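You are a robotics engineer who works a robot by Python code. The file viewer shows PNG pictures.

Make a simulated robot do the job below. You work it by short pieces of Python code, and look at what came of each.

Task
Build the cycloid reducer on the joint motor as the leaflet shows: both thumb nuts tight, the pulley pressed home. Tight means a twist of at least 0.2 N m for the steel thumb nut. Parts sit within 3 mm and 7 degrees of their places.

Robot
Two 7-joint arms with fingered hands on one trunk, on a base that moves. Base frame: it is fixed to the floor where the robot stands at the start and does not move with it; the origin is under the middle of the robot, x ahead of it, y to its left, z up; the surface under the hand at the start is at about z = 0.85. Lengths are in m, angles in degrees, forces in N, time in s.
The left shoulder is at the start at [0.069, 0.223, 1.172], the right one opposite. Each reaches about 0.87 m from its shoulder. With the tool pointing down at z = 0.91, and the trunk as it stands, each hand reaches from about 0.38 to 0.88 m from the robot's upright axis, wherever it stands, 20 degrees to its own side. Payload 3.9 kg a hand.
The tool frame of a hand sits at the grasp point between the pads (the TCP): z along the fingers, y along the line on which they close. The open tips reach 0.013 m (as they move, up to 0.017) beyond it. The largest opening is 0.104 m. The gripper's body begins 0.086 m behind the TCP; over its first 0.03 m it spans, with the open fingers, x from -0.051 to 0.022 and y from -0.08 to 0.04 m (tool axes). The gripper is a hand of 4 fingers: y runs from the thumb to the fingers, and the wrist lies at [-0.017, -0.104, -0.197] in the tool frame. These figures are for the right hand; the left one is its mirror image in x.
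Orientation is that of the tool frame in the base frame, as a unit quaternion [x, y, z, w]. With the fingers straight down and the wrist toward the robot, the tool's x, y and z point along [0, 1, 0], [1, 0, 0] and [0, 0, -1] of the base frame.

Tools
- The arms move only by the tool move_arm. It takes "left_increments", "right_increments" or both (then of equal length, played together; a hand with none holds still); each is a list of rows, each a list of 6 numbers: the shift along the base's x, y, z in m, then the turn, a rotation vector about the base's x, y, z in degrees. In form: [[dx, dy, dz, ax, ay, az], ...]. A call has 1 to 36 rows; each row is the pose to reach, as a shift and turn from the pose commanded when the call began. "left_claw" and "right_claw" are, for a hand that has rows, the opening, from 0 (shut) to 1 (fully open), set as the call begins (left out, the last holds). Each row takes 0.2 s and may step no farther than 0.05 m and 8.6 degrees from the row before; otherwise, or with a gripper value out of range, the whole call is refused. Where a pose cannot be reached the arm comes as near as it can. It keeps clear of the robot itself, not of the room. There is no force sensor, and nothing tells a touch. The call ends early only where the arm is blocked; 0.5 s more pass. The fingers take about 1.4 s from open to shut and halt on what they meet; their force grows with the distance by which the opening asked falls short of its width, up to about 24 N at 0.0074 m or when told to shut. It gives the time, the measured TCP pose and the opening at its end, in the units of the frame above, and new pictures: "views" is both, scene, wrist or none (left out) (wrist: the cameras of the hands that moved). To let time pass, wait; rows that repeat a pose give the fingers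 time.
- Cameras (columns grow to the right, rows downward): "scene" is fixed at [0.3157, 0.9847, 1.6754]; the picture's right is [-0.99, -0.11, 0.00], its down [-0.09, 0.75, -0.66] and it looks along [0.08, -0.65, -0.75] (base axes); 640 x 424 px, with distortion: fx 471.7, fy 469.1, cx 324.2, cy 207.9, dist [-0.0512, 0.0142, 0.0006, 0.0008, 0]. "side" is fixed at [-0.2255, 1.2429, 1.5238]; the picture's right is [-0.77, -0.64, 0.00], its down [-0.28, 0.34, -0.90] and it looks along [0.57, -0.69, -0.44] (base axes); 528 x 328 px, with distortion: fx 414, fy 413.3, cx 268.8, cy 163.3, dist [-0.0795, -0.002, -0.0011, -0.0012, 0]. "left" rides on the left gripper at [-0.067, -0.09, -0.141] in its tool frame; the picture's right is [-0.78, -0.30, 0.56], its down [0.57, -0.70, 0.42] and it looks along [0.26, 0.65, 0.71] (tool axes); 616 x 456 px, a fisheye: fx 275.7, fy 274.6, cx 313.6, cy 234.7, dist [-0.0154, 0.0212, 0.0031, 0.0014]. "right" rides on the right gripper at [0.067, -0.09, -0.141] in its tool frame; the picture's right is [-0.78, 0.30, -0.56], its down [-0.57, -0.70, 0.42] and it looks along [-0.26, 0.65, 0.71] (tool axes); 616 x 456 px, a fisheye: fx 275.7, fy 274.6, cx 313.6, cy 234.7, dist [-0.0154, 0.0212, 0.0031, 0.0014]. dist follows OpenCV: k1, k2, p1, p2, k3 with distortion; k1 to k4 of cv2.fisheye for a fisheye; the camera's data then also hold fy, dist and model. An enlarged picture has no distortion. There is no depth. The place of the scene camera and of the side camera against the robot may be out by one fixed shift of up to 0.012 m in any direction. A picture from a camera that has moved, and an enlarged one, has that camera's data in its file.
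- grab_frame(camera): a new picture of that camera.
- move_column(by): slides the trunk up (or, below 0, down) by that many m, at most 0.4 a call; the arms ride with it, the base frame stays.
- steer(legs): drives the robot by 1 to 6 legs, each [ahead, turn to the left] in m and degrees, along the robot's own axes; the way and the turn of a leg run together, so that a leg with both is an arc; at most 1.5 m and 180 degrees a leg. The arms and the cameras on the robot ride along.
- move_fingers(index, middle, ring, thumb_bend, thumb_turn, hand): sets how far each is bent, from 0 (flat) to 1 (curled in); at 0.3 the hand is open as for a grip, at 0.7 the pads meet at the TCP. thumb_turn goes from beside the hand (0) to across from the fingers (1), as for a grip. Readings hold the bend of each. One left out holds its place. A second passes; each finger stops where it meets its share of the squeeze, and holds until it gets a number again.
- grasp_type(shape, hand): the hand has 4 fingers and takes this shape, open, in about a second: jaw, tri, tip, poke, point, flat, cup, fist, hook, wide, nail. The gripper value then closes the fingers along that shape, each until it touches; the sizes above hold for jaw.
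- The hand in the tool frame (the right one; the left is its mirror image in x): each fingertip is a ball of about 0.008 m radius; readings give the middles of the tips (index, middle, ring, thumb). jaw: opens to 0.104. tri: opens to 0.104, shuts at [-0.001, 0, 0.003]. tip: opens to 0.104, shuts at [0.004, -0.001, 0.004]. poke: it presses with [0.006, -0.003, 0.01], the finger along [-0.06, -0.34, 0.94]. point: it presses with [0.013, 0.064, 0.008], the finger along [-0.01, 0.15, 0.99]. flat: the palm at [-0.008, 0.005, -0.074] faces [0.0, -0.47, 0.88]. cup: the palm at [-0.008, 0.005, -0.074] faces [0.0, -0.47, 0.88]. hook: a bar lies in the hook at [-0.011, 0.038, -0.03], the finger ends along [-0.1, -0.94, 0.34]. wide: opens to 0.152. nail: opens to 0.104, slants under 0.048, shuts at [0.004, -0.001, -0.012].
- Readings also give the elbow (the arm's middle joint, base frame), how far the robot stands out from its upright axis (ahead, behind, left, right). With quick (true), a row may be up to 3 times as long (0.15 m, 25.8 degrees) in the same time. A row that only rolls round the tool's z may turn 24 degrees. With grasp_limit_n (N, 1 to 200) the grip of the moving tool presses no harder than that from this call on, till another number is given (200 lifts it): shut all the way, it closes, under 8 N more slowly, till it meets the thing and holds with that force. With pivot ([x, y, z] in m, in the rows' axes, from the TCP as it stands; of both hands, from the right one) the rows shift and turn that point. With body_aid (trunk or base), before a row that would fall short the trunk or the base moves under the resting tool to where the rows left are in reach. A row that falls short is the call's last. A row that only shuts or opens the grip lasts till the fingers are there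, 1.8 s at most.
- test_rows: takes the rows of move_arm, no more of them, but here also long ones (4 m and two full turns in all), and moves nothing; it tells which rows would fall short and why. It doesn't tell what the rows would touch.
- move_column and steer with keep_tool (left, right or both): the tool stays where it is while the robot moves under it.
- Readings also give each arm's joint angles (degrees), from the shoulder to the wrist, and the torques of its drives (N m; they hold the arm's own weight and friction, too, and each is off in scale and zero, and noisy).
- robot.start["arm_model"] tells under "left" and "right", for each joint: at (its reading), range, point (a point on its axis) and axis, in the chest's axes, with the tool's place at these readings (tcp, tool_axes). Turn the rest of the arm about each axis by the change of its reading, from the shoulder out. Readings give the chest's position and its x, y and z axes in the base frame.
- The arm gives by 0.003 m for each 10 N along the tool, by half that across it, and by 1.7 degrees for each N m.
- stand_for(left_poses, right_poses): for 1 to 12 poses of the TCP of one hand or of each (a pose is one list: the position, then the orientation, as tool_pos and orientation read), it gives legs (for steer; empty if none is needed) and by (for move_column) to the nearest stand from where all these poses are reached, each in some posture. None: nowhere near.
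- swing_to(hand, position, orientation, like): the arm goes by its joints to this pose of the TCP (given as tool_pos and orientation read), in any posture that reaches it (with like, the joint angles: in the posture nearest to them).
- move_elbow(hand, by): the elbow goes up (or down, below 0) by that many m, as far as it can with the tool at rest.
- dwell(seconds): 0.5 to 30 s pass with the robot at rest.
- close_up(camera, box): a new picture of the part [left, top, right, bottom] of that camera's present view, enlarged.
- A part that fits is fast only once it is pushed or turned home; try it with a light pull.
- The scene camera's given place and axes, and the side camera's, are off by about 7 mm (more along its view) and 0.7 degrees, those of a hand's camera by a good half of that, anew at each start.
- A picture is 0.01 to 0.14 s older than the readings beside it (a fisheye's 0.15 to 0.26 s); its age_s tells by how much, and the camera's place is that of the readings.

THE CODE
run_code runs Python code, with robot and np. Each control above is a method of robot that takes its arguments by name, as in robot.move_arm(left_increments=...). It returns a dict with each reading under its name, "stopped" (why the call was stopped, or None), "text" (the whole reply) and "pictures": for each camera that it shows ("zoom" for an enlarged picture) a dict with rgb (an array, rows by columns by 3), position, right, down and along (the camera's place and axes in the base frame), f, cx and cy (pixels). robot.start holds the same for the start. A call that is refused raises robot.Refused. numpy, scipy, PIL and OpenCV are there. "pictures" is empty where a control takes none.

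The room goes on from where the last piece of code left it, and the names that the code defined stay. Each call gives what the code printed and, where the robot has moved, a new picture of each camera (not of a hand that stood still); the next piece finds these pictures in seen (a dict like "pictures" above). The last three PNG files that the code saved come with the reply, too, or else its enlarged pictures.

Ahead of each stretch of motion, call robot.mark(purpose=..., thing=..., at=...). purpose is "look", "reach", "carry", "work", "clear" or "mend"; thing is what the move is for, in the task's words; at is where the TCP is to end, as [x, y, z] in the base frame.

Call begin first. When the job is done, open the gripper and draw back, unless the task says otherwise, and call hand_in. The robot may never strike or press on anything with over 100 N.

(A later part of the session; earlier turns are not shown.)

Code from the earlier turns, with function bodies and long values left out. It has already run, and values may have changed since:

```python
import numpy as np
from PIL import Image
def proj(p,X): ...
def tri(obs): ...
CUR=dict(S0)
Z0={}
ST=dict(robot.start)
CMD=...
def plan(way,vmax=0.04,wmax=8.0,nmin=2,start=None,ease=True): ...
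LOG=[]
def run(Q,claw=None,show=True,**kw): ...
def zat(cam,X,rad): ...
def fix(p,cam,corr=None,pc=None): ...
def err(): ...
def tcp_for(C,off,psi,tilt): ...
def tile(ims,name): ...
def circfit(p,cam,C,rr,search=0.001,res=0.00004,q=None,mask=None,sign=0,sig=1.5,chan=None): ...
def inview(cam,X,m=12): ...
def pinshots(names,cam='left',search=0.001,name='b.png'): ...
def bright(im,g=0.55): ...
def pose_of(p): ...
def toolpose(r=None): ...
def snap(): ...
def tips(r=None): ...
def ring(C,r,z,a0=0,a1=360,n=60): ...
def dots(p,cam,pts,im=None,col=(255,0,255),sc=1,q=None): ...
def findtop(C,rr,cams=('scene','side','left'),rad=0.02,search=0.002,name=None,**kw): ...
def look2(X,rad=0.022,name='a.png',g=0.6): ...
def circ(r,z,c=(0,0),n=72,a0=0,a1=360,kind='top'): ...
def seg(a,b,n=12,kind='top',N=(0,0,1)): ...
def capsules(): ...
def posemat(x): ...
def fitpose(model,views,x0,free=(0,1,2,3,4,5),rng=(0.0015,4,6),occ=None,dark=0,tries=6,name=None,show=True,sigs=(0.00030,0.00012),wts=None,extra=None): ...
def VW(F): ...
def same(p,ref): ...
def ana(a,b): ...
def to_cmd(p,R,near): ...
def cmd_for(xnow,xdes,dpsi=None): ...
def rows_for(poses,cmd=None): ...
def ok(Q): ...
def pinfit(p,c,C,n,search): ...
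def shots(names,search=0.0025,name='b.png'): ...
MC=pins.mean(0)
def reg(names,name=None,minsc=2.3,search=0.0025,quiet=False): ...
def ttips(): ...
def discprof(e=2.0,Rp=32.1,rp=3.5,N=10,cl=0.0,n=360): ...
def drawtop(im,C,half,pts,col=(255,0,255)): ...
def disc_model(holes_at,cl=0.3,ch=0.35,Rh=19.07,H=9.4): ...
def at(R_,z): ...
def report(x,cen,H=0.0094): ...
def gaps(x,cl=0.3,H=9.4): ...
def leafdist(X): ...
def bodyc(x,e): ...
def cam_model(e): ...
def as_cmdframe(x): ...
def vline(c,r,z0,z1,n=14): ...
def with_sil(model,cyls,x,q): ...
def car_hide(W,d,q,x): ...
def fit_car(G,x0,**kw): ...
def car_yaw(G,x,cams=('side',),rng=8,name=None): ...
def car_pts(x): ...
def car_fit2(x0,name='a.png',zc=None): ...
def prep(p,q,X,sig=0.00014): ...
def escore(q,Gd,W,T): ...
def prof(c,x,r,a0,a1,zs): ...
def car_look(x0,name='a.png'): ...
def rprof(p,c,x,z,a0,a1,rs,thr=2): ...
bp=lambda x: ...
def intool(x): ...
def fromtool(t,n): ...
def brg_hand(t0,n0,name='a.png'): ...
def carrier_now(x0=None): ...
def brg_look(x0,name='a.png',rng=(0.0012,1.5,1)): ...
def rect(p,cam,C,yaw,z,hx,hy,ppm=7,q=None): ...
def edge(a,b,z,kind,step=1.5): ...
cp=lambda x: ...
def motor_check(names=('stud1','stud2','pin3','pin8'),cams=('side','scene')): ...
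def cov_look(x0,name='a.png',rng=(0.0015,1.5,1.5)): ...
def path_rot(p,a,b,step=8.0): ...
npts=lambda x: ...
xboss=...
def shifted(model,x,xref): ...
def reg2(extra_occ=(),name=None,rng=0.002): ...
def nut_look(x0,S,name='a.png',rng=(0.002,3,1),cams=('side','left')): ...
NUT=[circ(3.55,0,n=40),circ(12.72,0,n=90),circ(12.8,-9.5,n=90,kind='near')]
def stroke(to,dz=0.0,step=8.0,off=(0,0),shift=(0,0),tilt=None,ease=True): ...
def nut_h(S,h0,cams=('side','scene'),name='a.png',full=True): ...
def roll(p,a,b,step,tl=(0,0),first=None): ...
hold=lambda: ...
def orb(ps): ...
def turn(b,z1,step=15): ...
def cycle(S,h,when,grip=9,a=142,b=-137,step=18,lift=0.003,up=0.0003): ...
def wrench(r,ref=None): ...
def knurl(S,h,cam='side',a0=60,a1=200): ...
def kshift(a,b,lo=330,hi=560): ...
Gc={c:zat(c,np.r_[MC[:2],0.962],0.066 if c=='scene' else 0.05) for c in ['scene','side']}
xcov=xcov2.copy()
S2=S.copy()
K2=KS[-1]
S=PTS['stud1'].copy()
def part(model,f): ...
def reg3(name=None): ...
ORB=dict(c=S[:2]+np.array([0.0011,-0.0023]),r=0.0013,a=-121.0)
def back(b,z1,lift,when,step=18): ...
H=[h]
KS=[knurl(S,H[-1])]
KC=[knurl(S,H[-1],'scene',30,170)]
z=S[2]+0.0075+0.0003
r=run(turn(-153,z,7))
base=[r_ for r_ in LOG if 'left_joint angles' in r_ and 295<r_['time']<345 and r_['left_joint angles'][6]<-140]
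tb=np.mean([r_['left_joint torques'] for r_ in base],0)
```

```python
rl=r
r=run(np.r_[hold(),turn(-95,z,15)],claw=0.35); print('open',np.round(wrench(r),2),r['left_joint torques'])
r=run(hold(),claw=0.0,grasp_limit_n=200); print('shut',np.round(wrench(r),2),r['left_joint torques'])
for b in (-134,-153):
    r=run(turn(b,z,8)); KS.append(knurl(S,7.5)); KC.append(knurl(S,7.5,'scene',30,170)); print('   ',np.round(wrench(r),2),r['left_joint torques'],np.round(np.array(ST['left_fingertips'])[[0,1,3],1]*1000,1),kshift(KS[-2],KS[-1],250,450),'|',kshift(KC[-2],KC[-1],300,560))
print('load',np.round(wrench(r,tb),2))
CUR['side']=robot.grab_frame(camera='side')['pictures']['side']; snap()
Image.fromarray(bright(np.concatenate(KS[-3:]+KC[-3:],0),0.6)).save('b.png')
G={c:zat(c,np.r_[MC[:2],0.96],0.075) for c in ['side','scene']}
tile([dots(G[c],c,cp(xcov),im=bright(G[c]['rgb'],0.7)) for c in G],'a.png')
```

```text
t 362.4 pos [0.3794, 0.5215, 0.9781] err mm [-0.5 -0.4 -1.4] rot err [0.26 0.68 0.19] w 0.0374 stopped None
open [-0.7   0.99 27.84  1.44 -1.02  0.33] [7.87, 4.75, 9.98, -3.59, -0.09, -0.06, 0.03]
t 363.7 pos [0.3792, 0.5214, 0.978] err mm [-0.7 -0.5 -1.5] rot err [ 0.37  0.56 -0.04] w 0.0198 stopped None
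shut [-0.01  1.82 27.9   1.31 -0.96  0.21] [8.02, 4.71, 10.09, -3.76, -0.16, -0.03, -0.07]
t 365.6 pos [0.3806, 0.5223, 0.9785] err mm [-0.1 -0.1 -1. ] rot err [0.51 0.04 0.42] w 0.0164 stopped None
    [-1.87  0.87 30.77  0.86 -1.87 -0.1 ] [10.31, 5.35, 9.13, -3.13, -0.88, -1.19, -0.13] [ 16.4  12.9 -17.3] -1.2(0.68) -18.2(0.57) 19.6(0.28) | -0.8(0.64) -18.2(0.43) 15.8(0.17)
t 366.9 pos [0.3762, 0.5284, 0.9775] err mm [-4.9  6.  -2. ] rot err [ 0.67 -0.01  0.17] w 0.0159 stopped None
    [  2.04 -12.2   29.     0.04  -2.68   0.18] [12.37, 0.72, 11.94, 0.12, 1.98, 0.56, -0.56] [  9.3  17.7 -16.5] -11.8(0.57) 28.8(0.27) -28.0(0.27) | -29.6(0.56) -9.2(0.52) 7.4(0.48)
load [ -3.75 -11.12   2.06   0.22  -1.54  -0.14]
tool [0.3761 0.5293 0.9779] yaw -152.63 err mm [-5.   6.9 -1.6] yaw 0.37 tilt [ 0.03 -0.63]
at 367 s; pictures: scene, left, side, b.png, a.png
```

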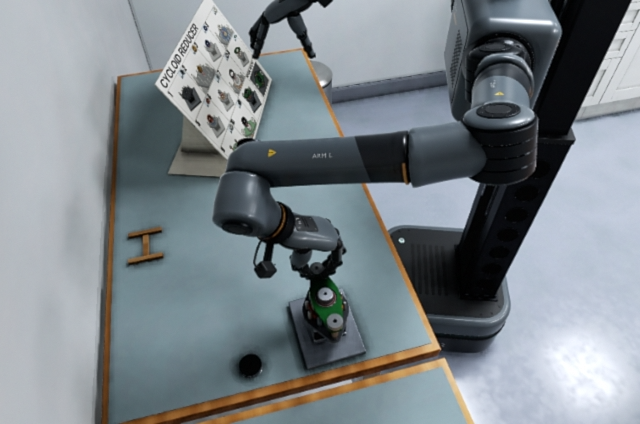

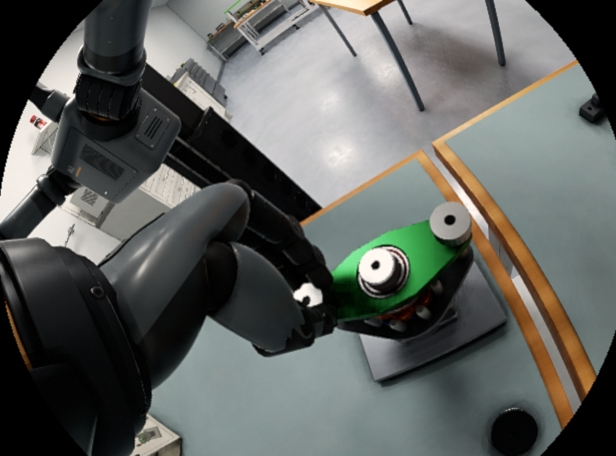

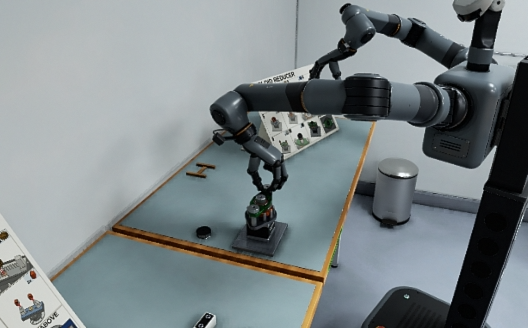

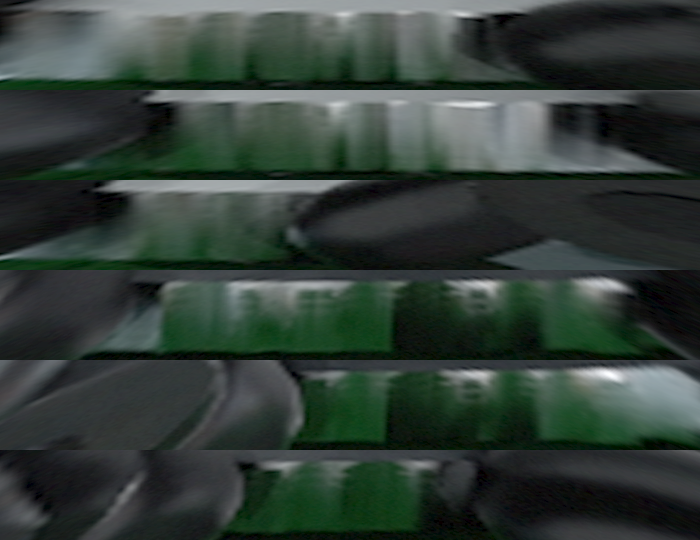

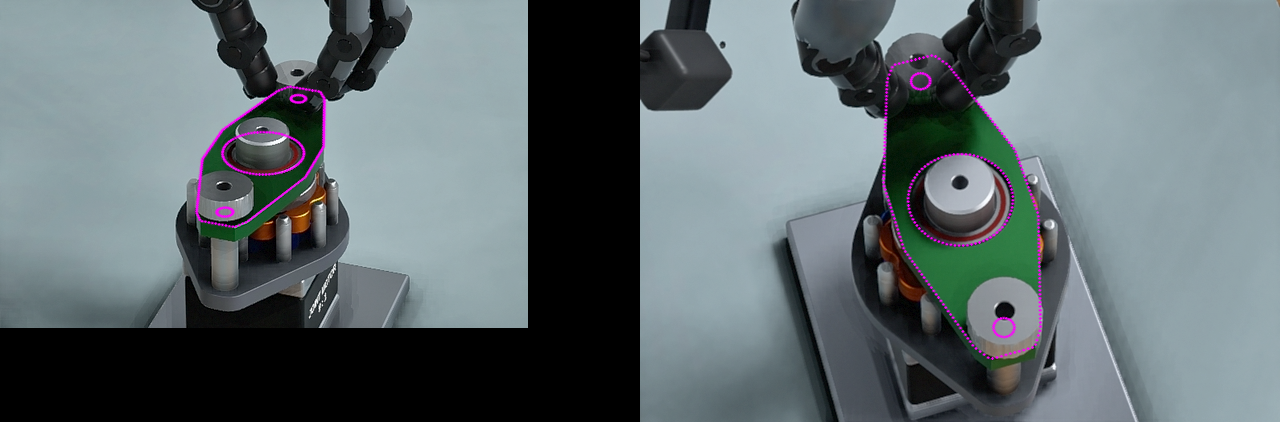

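```python
S1=S.copy(); ORB1=dict(ORB); rl=r
robot.mark(purpose="clear",thing="second thumb nut",at=[float(v) for v in CMD['p']+[0,0,0.02]])
r=run(hold(),claw=0.40); print('diff',np.round(wrench(rl)-wrench(r),2)); K1=knurl(S1,7.5,'scene',30,170)
S=S2.copy(); ORB=dict(c=np.array([0.3403,0.6197]),r=0.00145,a=-121.0)
z=S[2]+0.0075+0.0003; p0=CMD['p'].copy(); pe=np.r_[orb(-97),z]
Q=plan([(p0+[0,0.001,0.018],-151),((p0+pe)/2+[0,0,0.026],-124),(pe+[0,-0.001,0.018],-99),(pe,-97)],vmax=0.018,wmax=8.2)
print(np.round(Q[:,:4],3).tolist()); assert ok(Q)
robot.mark(purpose="reach",thing="first thumb nut",at=[float(v) for v in pe])
r=run(Q); print('open',np.round(wrench(r),2),r['left_joint torques'])
snap(); Gl=zat('left',S+[0,0,0.005],0.028)
xl=fitpose(NUT,VW({'left':Gl}),np.r_[S+[0,0,0.0075],0,0,0],free=(0,1),rng=(0.003,1,1),tries=4,occ=capsules()); print(intool(xl))
KS=[K2,knurl(S,7.5)]; print(kshift(KS[0],KS[1]))
Image.fromarray(bright(np.concatenate(KS,0),0.8)).save('b.png'); Image.fromarray(dots(Gl,'left',npts(xl),im=bright(Gl['rgb'],0.7))).save('a.png')
```

```text
t 368.4 pos [0.3785, 0.5233, 0.9787] err mm [-2.6  0.9 -0.8] rot err [ 0.26 -0.02 -0.09] w 0.0431 stopped None
diff [  3.15 -12.19   0.54   0.09  -0.16  -0.18]
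[[0.381, 0.523, 0.988, -152.495], [0.38, 0.527, 1.0, -148.18], [0.374, 0.541, 1.003, -139.995], [0.367, 0.557, 1.005, -131.811], [0.36, 0.572, 1.005, -123.626], [0.353, 0.588, 1.005, -115.499], [0.345, 0.605, 1.003, -107.538], [0.339, 0.619, 0.998, -99.367], [0.339, 0.62, 0.986, -97.284], [0.339, 0.621, 0.979, -97.0]]
10 rows: every row is in reach
t 370.8 pos [0.3382, 0.6198, 0.9776] err mm [-1.  -0.8 -1.9] rot err [ 0.25  0.33 -0.68] w 0.0431 stopped None
open [-3.9  -4.88 30.25  2.97 -1.84  0.4 ] [7.89, 7.36, 8.78, -3.72, -0.45, -0.35, 0.0]
tool [0.3374 0.6202 0.9785] yaw -97.41 err mm [-1.7 -0.4 -1. ] yaw -0.41 tilt [-0.15 -0.35]
fit [0.3389 0.6207 0.9792] tilt [0. 0.] yaw 0.0 score 8.5 [169]
(array([ 1.3556, -0.6662, -0.6701]), array([-0.3479,  0.1551]))
0.0(0.98) -15.2(0.37) 18.0(0.32)
at 371 s; pictures: scene, left, side, b.png, a.png
```

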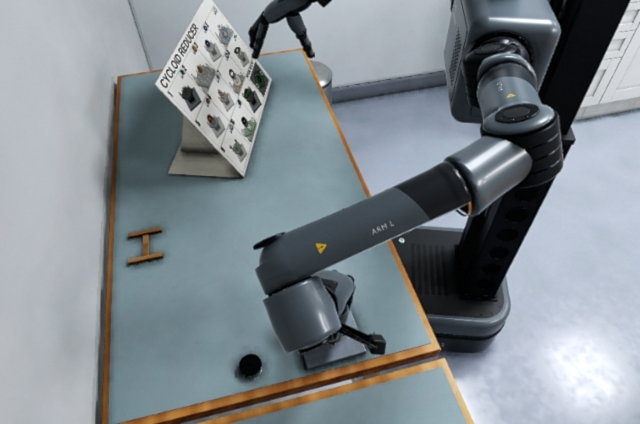

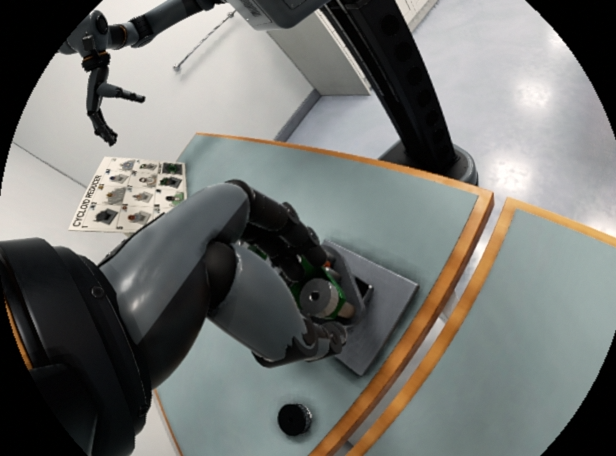

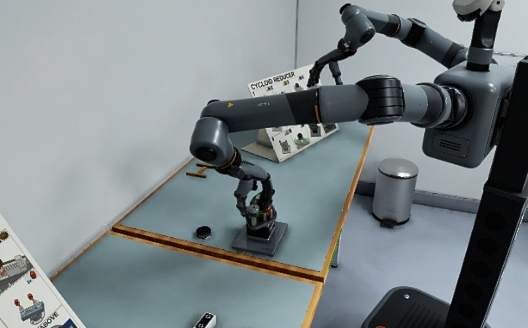

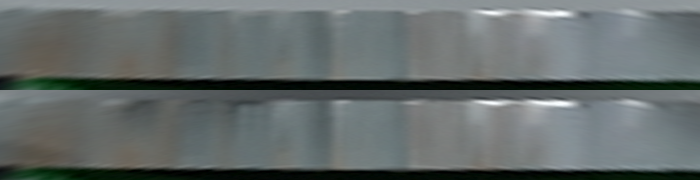

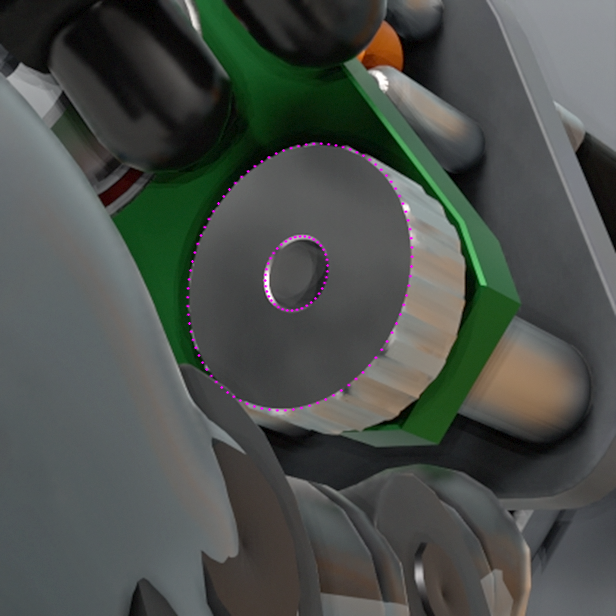

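```python
robot.mark(purpose="work",thing="first thumb nut",at=[float(v) for v in np.r_[orb(-137),z]])
r=run(hold(),claw=0.0,grasp_limit_n=200); print('shut',np.round(wrench(r),2),r['left_joint torques'])
for b in (-123,-137):
    r=run(turn(b,z,8)); KS.append(knurl(S,7.5)); print('   ',np.round(wrench(r),2),r['left_joint torques'],np.round(np.array(ST['left_fingertips'])[[0,1,3],1]*1000,1),kshift(KS[-2],KS[-1],280,520))
base=[r_ for r_ in LOG if 'left_joint angles' in r_ and 194<r_['time']<249 and r_['left_joint angles'][6]<-140]
tb2=np.mean([r_['left_joint torques'] for r_ in base],0); print('load',np.round(wrench(r,tb2),2))
snap()
Image.fromarray(bright(np.concatenate(KS[1:],0),0.8)).save('b.png')
H.append(nut_h(S,7.4))
```

```text
t 372.5 pos [0.3368, 0.6196, 0.9796] err mm [-2.4 -1.   0.1] rot err [ 0.25  0.33 -0.68] w 0.0159 stopped None
shut [-2.71 -1.01 31.14  2.36 -1.74  0.46] [8.31, 8.12, 8.77, -4.75, -0.62, -0.21, -0.02]
t 374.0 pos [0.3359, 0.621, 0.9784] err mm [-3.8 -0.  -1.1] rot err [-0.04  0.25  0.12] w 0.015 stopped None
    [ 0.99 -0.67 29.57  1.37 -2.31  0.1 ] [9.45, 5.15, 9.53, -3.91, -0.53, -0.11, -0.31] [ 14.9  14.4 -17.2] -0.6(0.76) -15.8(0.37) 10.4(0.16)
t 375.1 pos [0.3377, 0.6221, 0.9781] err mm [-2.3  1.  -1.4] rot err [0.05 0.11 0.08] w 0.0147 stopped None
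    [ 0.14 -5.   28.94  1.51 -2.73 -0.12] [10.12, 4.12, 9.49, -2.6, -0.39, -0.18, -0.3] [ 14.9  16.3 -17. ] -20.0(0.54) -30.6(0.44) -0.6(0.38)
load [-12.88 -11.97   2.98   2.43  -3.11  -0.45]
tool [0.3368 0.6216 0.9777] yaw -136.97 err mm [-3.2  0.5 -1.8] yaw 0.03 tilt [-0.22 -0.13]
nut top [-0.14 -0.07  7.66] tilt [ 0.1 -0.8]
height by side view 7.64 (down on the cover: 7.36)
at 375 s; pictures: scene, left, side, b.png, a.png
```

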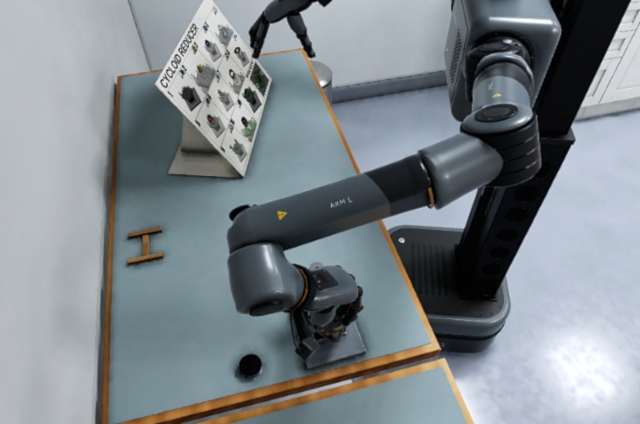

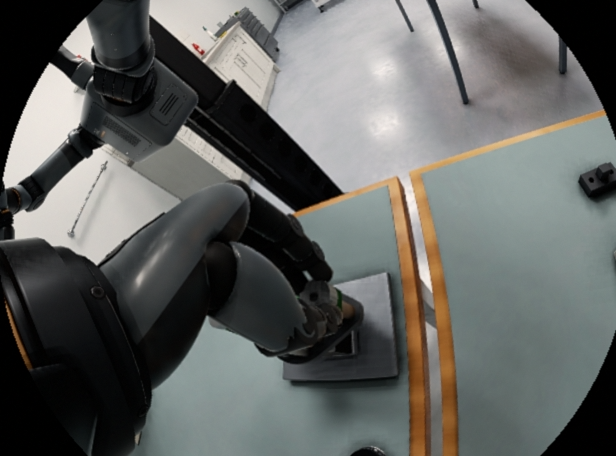

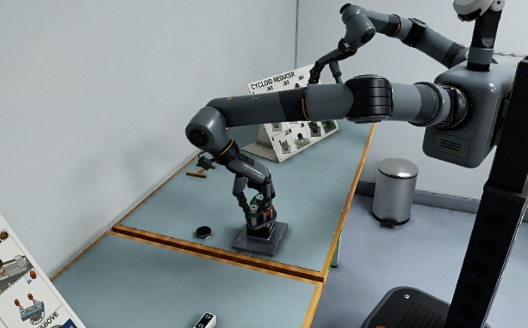

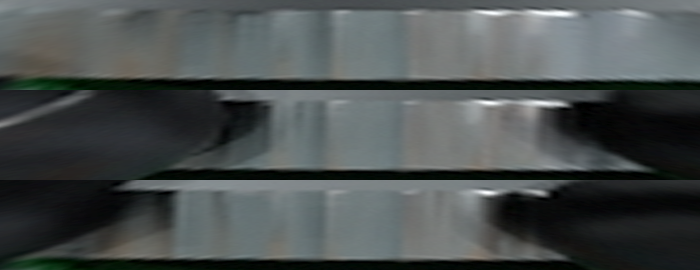

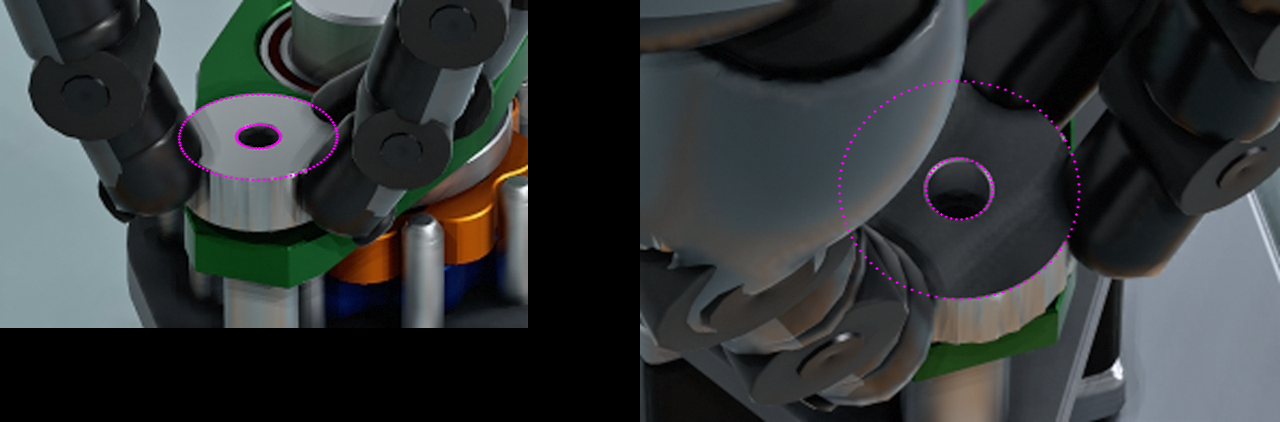

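```python
qc,qs=fix(CUR['scene'],'scene'),fix(CUR['side'],'side')
X,e=tri([(qc,np.array([251.,362.])),(qs,np.array([203.5,230.5]))]); print(X,e)
Gp={c:zat(c,X-[0,0,0.006],0.032) for c in ['scene','side','left']}
tile([bright(Gp[c]['rgb'],0.5) for c in Gp],'a.png')
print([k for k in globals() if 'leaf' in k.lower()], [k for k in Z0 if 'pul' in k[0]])
r_=robot.close_up(camera='scene',box=[232,60,272,112])['pictures']['zoom']; Image.fromarray(r_['rgb']).save('b.png')
```

```text
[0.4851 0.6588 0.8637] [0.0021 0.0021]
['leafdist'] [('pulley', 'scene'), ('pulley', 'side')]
at 375 s; pictures: a.png, b.png
```

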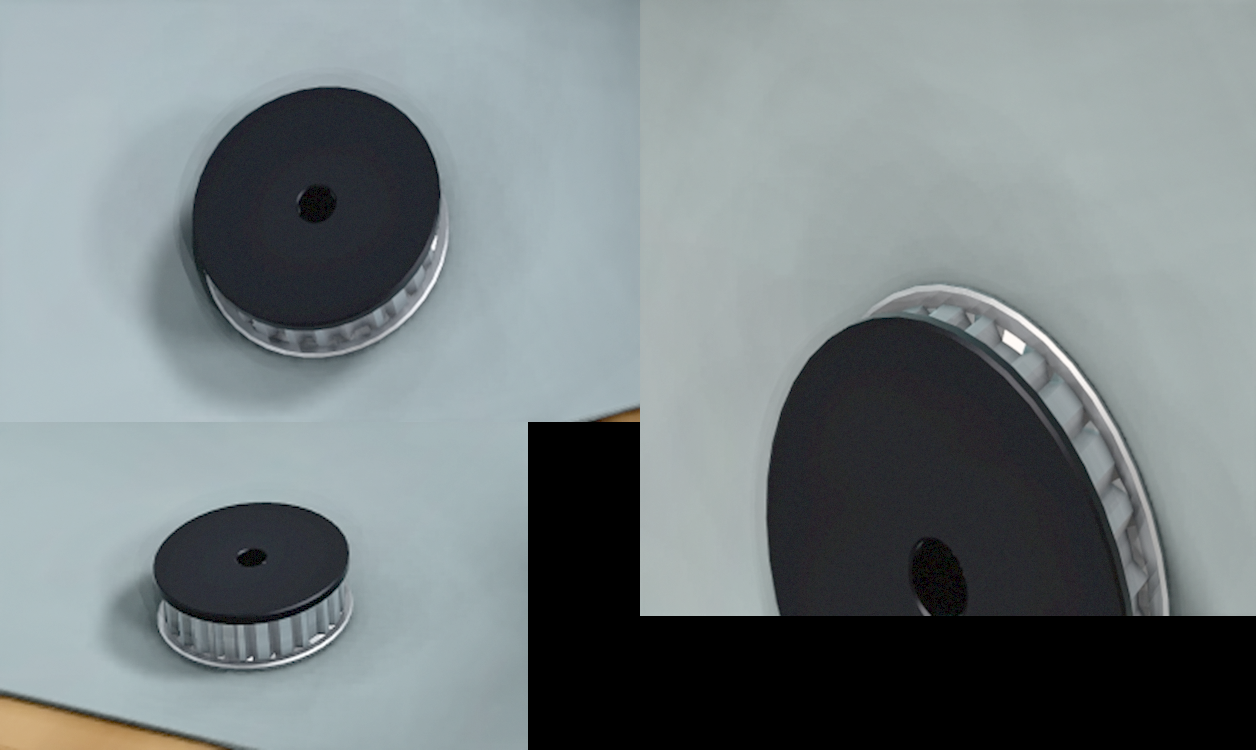

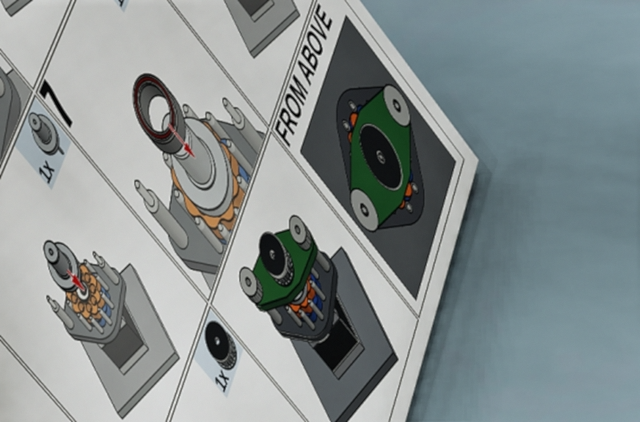

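```python
Xp,e=tri([(fix(Gp['scene'],'scene'),np.array([317.,203.])),(fix(Gp['side'],'side'),np.array([251.5,557.-422]))]); print(Xp,e)
xp=np.r_[Xp,0,0,0]
Gp={c:zat(c,Xp-[0,0,0.006],0.026) for c in ['scene','side']}; Gsv=G; G=Gp
for c in Gp:
    q=fix(Gp[c],c); d=q['position']-xp[:3]; az=np.degrees(np.arctan2(d[1],d[0])); print(c,'az %.0f el %.0f'%(az,np.degrees(np.arcsin(d[2]/np.linalg.norm(d)))))
    for da in (0,90,180,270): print('  ',da,rprof(Gp[c],c,xp,0,az+da-12,az+da+12,np.r_[np.arange(2,24,0.05)],8))
    print('  z',prof(c,xp,20,az-15,az+15,np.arange(-17,2,0.05)))
G=Gsv
Image.fromarray(bright(Gp['side']['rgb'],0.5)).resize((1056,656),Image.BICUBIC).save('a.png')
```

```text
[0.4845 0.6618 0.8653] [0. 0.]
scene az 118 el 66
   0 3.15(20) 20.05(15) 20.80(67) 21.90(11) 23.40(11)
   90 2.50(23) 2.85(9) 3.15(12) 19.30(13) 19.70(99)
   180 3.15(12) 19.75(97)
   270 2.90(26) 20.15(9) 21.10(17) 22.45(17)
  z -14.50(13) -12.90(-38) -11.30(24) -9.65(7) -8.15(-5) -7.05(2) -4.35(-6) -1.90(34) -0.20(7) 1.05(-3)
side az 141 el 35
   0 3.00(31) 20.50(17) 22.80(82)
   90 2.10(9) 2.30(9) 3.00(27) 19.80(92)
   180 2.75(23) 18.30(15) 19.40(110)
   270 3.05(32) 19.95(76)
  z -16.65(2) -14.15(21) -13.00(-45) -12.05(49) -11.15(-20) -10.25(8) -8.75(-3) -7.65(-3) -6.30(2) -3.10(-2) -2.05(48) -1.25(-4) -0.40(-11)
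at 375 s; pictures: a.png
```

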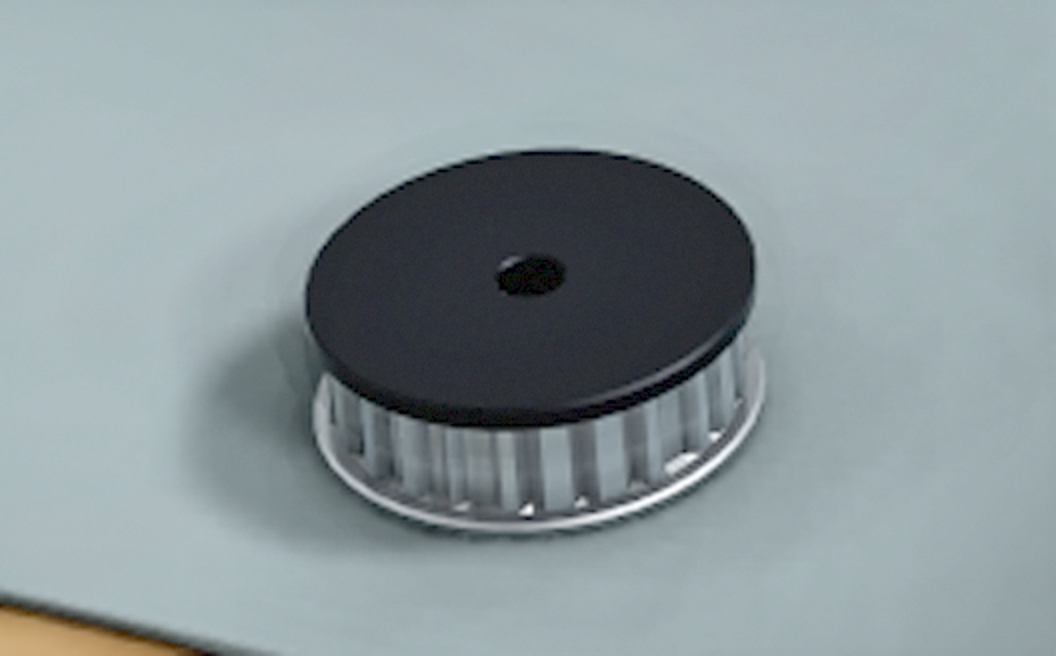

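```python
PUL=[circ(3.0,0,n=30),circ(19.75,-0.1,n=110),circ(20,-2.0,n=110,kind='near'),circ(19.9,-13.1,n=110,kind='near')]
ppts=lambda x:np.concatenate([m['P'] for m in PUL[:2]])@posemat(x).T+x[:3]
xp=fitpose(PUL,VW(Gp),np.r_[Xp[:2],0.865,0,0,0],free=(0,1,2),rng=(0.0008,1,1),tries=4)
psi=-45.0; tl=np.array([-0.4,0.3])
pg=tcp_for(xp[:3],(0.001,-0.0008,0),psi,(0,0))+np.array([0.0008,-0.0012,0]); pg[2]=0.8648
p0=CMD['p'].copy()
Q1=plan([(p0+[0,0,0.02],-135),(p0+[0.04,0.018,0.032],-112,tl),([0.455,0.662,0.975],-72,tl),(pg+[-0.003,0,0.06],-50,tl),(pg+[0,0,0.024],psi,tl)],vmax=0.032,wmax=8.3)
print(np.round(Q1[:,:4],3).tolist()); assert ok(np.r_[Q1,[np.r_[pg,psi,tl]]])
rl=r
robot.mark(purpose="clear",thing="first thumb nut",at=[float(v) for v in p0+[0,0,0.02]])
r=run(hold(),claw=0.40); print('diff',np.round(wrench(rl)-wrench(r),2),r['left_joint torques'])
robot.mark(purpose="reach",thing="pulley",at=[float(v) for v in pg])
r=run(Q1,claw=0.54)
snap()
print(np.array(ST['left_fingertips'])*1000)
Gl=zat('left',xp[:3],0.04)
xl=fitpose(PUL,VW({'left':Gl}),xp,free=(0,1),rng=(0.004,1,1),tries=6,occ=capsules()); print(intool(xl))
Gc={c:zat(c,np.r_[MC[:2],0.962],0.066 if c=='scene' else 0.05) for c in ['scene','side']}
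tile([dots(Gc[c],c,cp(xcov),im=bright(Gc[c]['rgb'],0.7)) for c in Gc]+[dots(Gl,'left',ppts(xl),im=bright(Gl['rgb'],0.6))],'a.png')
```

```text
fit [0.4847 0.6617 0.865 ] tilt [0. 0.] yaw 0.0 score 10.4 [238, 245]
[[0.34, 0.621, 0.995, -135.826], [0.347, 0.624, 1.006, -129.381], [0.362, 0.631, 1.01, -121.343], [0.378, 0.638, 1.011, -113.303], [0.393, 0.644, 1.01, -105.261], [0.409, 0.65, 1.005, -97.22], [0.425, 0.656, 0.997, -89.178], [0.44, 0.66, 0.987, -81.136], [0.453, 0.662, 0.976, -73.095], [0.465, 0.661, 0.964, -65.053], [0.475, 0.66, 0.947, -57.012], [0.483, 0.659, 0.921, -49.254], [0.485, 0.659, 0.9, -46.101], [0.485, 0.659, 0.889, -45.0]]
15 rows: left hand would fall short: row 7, 8, 9 (row 7: joint 6 at its end (1 is at the shoulder); short by 0.006 m and 2.0 degrees; another posture of the arm reaches the last pose; with body_aid the robot looks for a place from which the rows are in reach)
Traceback (most recent call last):
  File "code180", line 8, in <module>
    print(np.round(Q1[:,:4],3).tolist()); assert ok(np.r_[Q1,[np.r_[pg,psi,tl]]])
                                                 ~~^^^^^^^^^^^^^^^^^^^^^^^^^^^^^^
AssertionError
at 375 s; pictures: scene, side
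```

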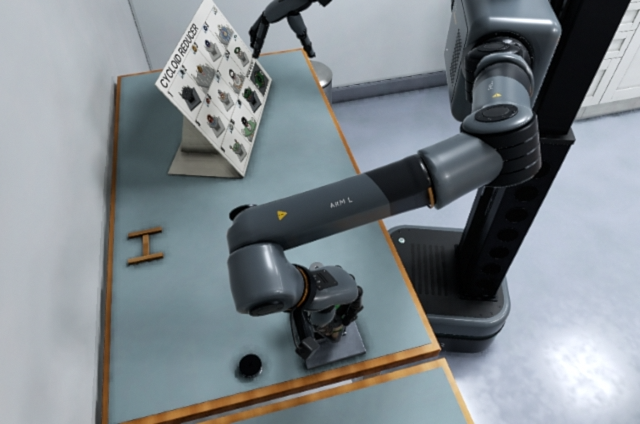

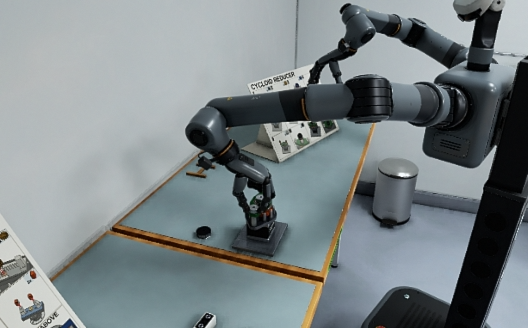

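```python
psi=-25.0; tl=np.array([-0.4,0.2])
pg=tcp_for(xp[:3],(0.001,-0.0008,0),psi,(0,0))+np.array([0.0008,-0.0015,0]); pg[2]=0.8648
Q1=plan([(p0+[0,0,0.021],-133),(p0+[0.028,0.008,0.032],-100,tl),([0.44,0.652,0.985],-55,tl),(pg+[-0.004,0,0.06],-31,tl),(pg+[0,0,0.024],psi,tl)],vmax=0.032,wmax=8.3)
print(np.round(Q1[:,:4],3).tolist()); assert ok(np.r_[Q1,[np.r_[pg,psi,tl]]])
rl=r
robot.mark(purpose="clear",thing="first thumb nut",at=[float(v) for v in p0+[0,0,0.02]])
r=run(hold(),claw=0.40); print('diff',np.round(wrench(rl)-wrench(r),2),r['left_joint torques'])
robot.mark(purpose="reach",thing="pulley",at=[float(v) for v in pg])
r=run(Q1,claw=0.54)
snap()
print(np.array(ST['left_fingertips'])*1000)
Gl=zat('left',xp[:3],0.04)
xl=fitpose(PUL,VW({'left':Gl}),xp,free=(0,1),rng=(0.004,1,1),tries=6,occ=capsules()); print(intool(xl))
Gc={c:zat(c,np.r_[MC[:2],0.962],0.066 if c=='scene' else 0.05) for c in ['scene','side']}
tile([dots(Gc[c],c,cp(xcov),im=bright(Gc[c]['rgb'],0.7)) for c in Gc]+[dots(Gl,'left',ppts(xl),im=bright(Gl['rgb'],0.6))],'a.png')
```

```text
[[0.34, 0.621, 0.995, -134.605], [0.341, 0.622, 1.004, -127.806], [0.347, 0.623, 1.008, -119.659], [0.355, 0.625, 1.011, -111.513], [0.364, 0.628, 1.011, -103.366], [0.374, 0.631, 1.011, -95.218], [0.385, 0.635, 1.009, -87.071], [0.398, 0.64, 1.005, -78.923], [0.412, 0.644, 0.999, -70.775], [0.427, 0.649, 0.992, -62.628], [0.441, 0.652, 0.984, -54.48], [0.456, 0.655, 0.971, -46.332], [0.472, 0.658, 0.95, -38.184], [0.482, 0.659, 0.922, -30.26], [0.485, 0.659, 0.9, -26.482], [0.486, 0.659, 0.889, -25.0]]
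17 rows: every row is in reach
t 376.6 pos [0.3399, 0.6211, 0.9796] err mm [-0.1 -0.   0.1] rot err [ 0.26  0.01 -0.39] w 0.0417 stopped None
diff [ 3.02 -3.46  0.03  0.53  0.12 -0.48] [8.64, 6.4, 8.56, -3.91, -0.74, -0.56, -0.02]
t 380.3 pos [0.4851, 0.6563, 0.8879] err mm [-0.7 -2.7 -0.9] rot err [-0.27  0.42 -0.01] w 0.0543 stopped None
tool [0.485 0.656 0.888] yaw -25.06 err mm [-0.8 -3.  -0.8] yaw -0.06 tilt [ 0.05 -0.38]
[[-10.2  36.3   4.1]
 [ 11.   36.    3.6]
 [ 29.5  -7.4 -54.2]
 [  1.1 -37.3   3. ]]
fit [0.4835 0.6586 0.865 ] tilt [0. 0.] yaw 0.0 score 10.4 [200]
(array([ 1.8024, -2.5865, 23.0127]), array([-0.1817,  0.3547]))
at 380 s; pictures: scene, left, side, a.png
```

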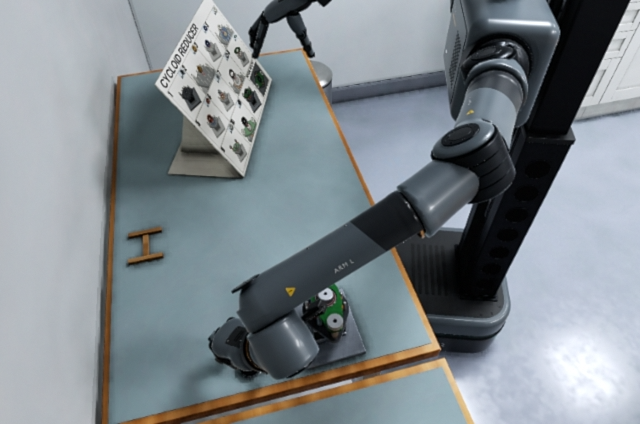

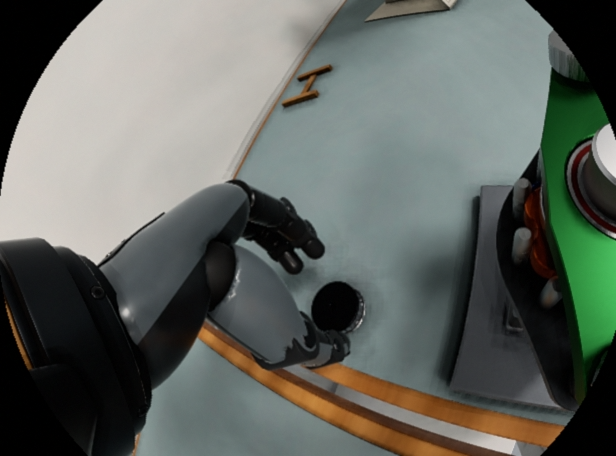

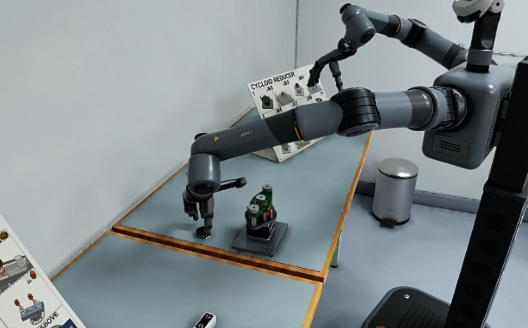

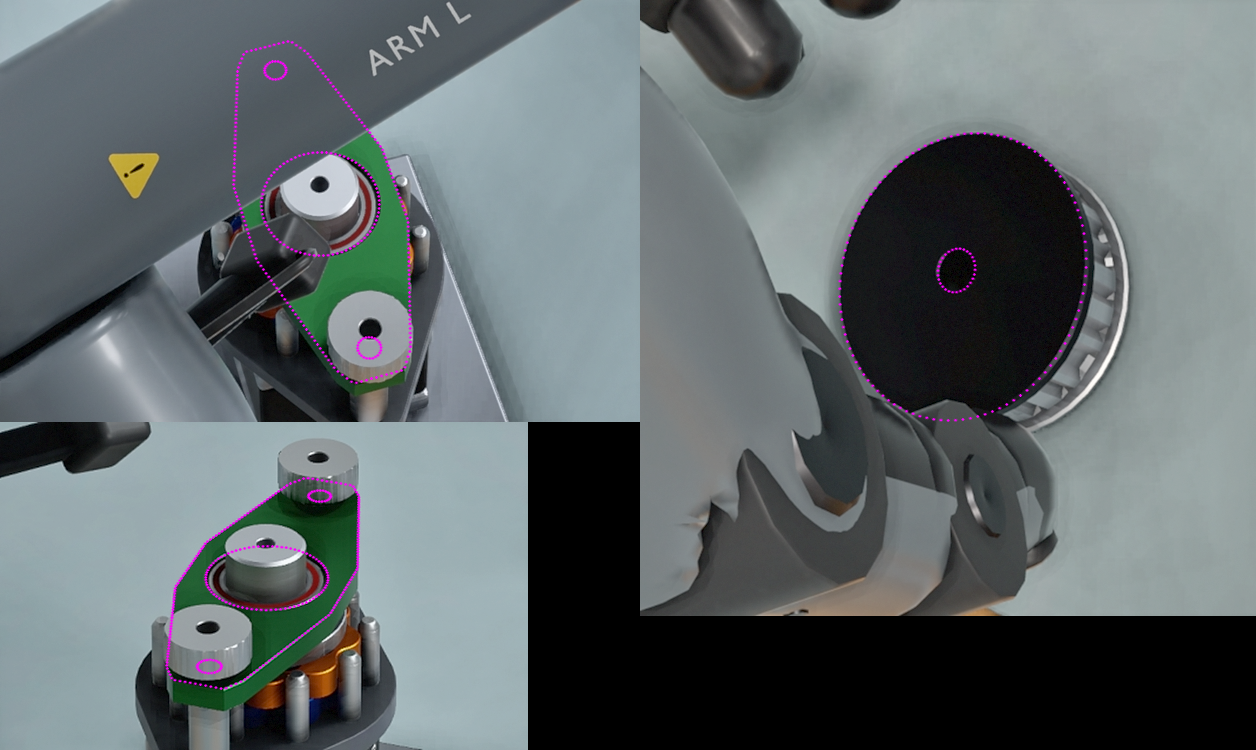

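```python
cam=fix(CUR['left'],'left')['position']; q=fix(Gc['side'],'side'); uv=proj(q,cam)[0]; ppm=np.linalg.norm(proj(q,cam+0.001*q['right'])[0]-uv); print(cam,uv,ppm,'box bottom below lens by about %.0f mm'%((52-uv[1])/ppm/0.86))
assert cam[2]-0.024-max(0.0,(52-uv[1])/ppm/0.86/1000)>0.985
pg=pg+np.array([-0.0011,0.0006,0.0])
Q=plan([(pg,psi,tl)],vmax=0.011)
r=run(Q)
r=run([Q[-1]],claw=0.0,grasp_limit_n=12)
snap()
print(np.array(ST['left_fingertips'])*1000)
G={c:zat(c,xp[:3],0.04) for c in ['side','left']}
xl=fitpose(PUL,VW({'left':G['left']}),xp,free=(0,1,3,4),rng=(0.004,2,1),tries=8,occ=capsules()); print(intool(xl))
tile([bright(G['side']['rgb'],0.6),dots(G['left'],'left',ppts(xl),im=bright(G['left']['rgb'],0.6))],'a.png')
```

```text
[0.3744 0.6315 1.035 ] [92.8208 15.4134] 3.4440113284998404 box bottom below lens by about 12 mm
t 381.5 pos [0.4838, 0.6598, 0.8636] err mm [-0.9  0.2 -1.2] rot err [-0.27  0.42 -0.16] w 0.0543 stopped None
t 383.2 pos [0.4838, 0.6598, 0.8632] err mm [-0.9  0.2 -1.6] rot err [-0.27  0.42 -0.16] w 0.0314 stopped None
tool [0.4858 0.6599 0.863 ] yaw -25.19 err mm [ 1.1  0.3 -1.8] yaw -0.19 tilt [ 0.01 -0.34]
[[ -8.9  22.3   4.1]
 [ 10.4  20.8   4.1]
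 [ 29.5  -7.2 -59.4]
 [ -0.8 -24.4   1.7]]
fit [0.4882 0.66   0.865 ] tilt [3.1 0.7] yaw 0.0 score 6.4 [186]
(array([ 1.0915,  2.1567, -1.9527]), array([-2.6352,  2.3068]))
at 383 s; pictures: scene, left, side, a.png
```

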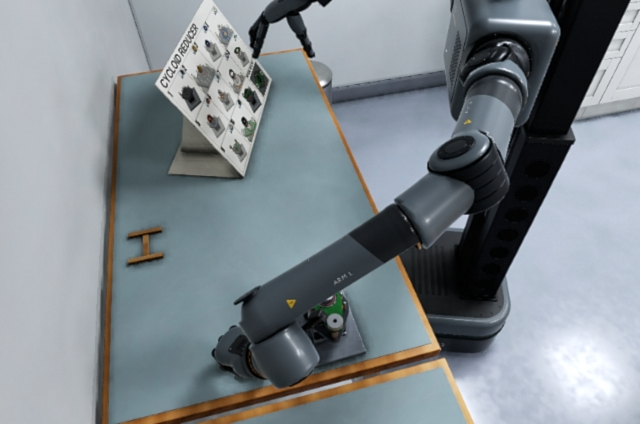

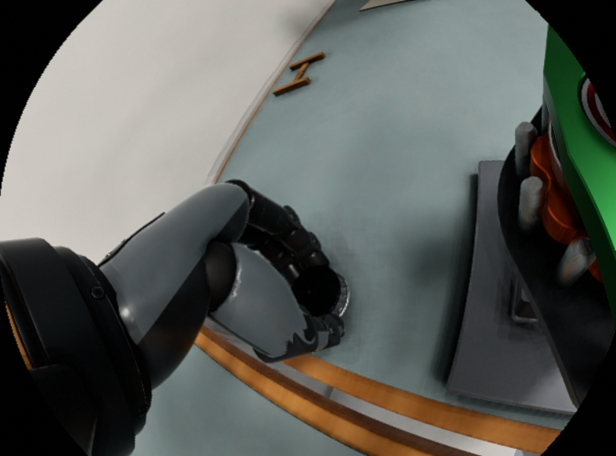

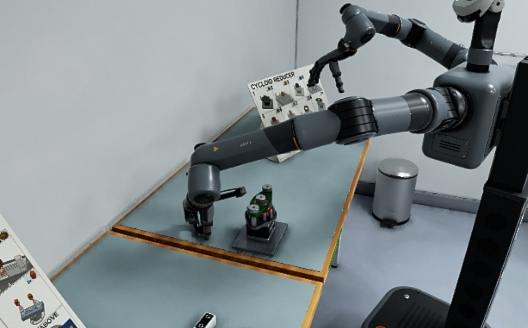

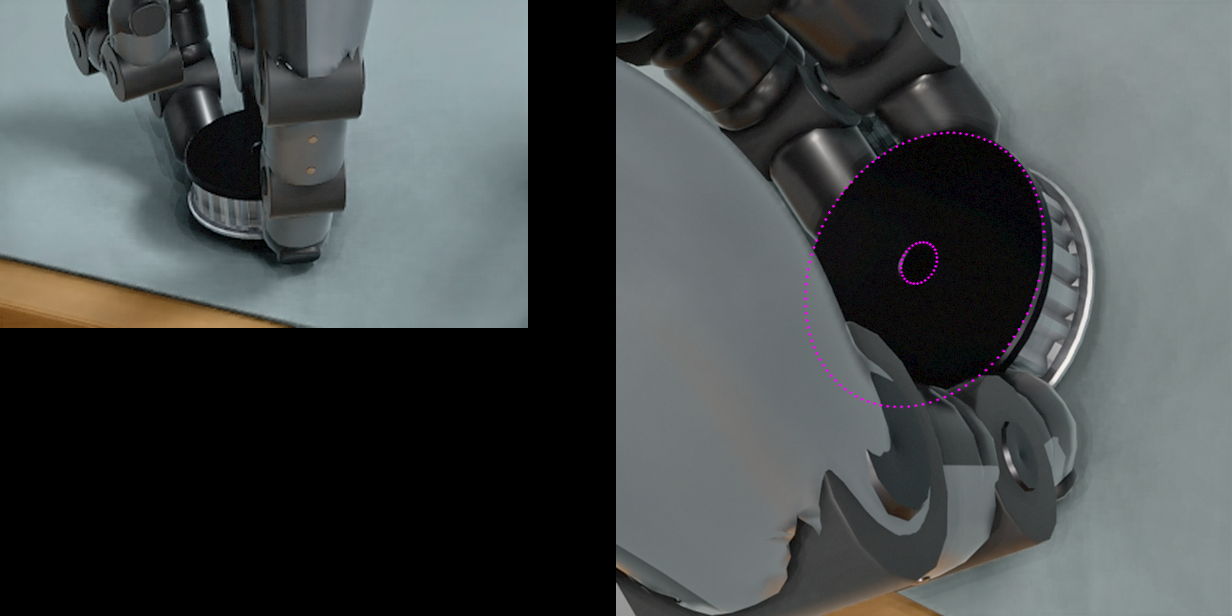

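```python
xboss2=fitpose([circ(11.55,0,n=60),circ(3.1,0,n=24)],VW({'side':Gc['side']})+VW({'scene':Gc['scene']}),xboss,free=(0,1),rng=(0.0008,1,1),tries=4,sigs=(0.0003,0.00015)); BT=xboss2[:3].copy()
offp=np.array([0.0002,-0.0005,-0.0048]); psi=22.0; tl=np.array([-1.0,1.0]); HP=0.014
xdes=np.r_[BT[:2],BT[2]+HP+0.005,0,0,0]
ph=tcp_for(xdes[:3],offp,psi,tl)-np.array([-0.0008,0.0018,-0.0008]); print(ph)
p0=CMD['p'].copy()
Q=plan([(p0+[0,-0.001,0.035],-23),([0.473,0.648,0.96],-10,tl),([0.425,0.612,1.003],8,tl),(ph+[0.008,0.005,0.012],20,tl),(ph+[0,0,0.004],psi,tl),(ph,psi,tl)],vmax=0.028,wmax=7)
Q=np.r_[Q,Q[-1:]]
print(np.round(Q[:,:4],3).tolist()); assert ok(Q)
robot.mark(purpose="carry",thing="pulley",at=[float(v) for v in ph-[0,0,0.012]])
r=run(Q)
snap()
print(np.array(ST['left_fingertips'])*1000)
G={c:zat(c,xdes[:3]-[0,0,0.014],0.04) for c in ['scene','side','left']}
tile([bright(G[c]['rgb'],0.6) for c in G],'a.png')
```

```text
fit [0.3598 0.5723 0.9778] tilt [0. 0.] yaw 0.0 score 10.6 [84, 84]
[0.3612 0.5706 0.9928]
[[0.485, 0.659, 0.879, -24.588], [0.485, 0.658, 0.902, -22.794], [0.482, 0.655, 0.929, -18.196], [0.475, 0.65, 0.955, -11.563], [0.463, 0.64, 0.977, -4.753], [0.446, 0.627, 0.994, 1.604], [0.425, 0.612, 1.003, 7.949], [0.402, 0.597, 1.004, 13.236], [0.379, 0.582, 1.005, 17.827], [0.364, 0.572, 1.002, 21.391], [0.361, 0.571, 0.993, 22.0], [0.361, 0.571, 0.993, 22.0]]
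12 rows: every row is in reach
t 386.1 pos [0.3585, 0.5711, 0.9916] err mm [-2.7  0.5 -1.2] rot err [-0.35 -0.09 -0.24] w 0.0295 stopped None
tool [0.3595 0.5712 0.9914] yaw 21.90 err mm [-1.7  0.6 -1.4] yaw -0.09 tilt [-0.13 -0.41]
[[ -8.9  22.3   4.1]
 [ 10.4  20.8   4.1]
 [ 30.1  -3.5 -64.3]
 [ -0.1 -23.9   2.6]]
at 386 s; pictures: scene, left, side, a.png
```

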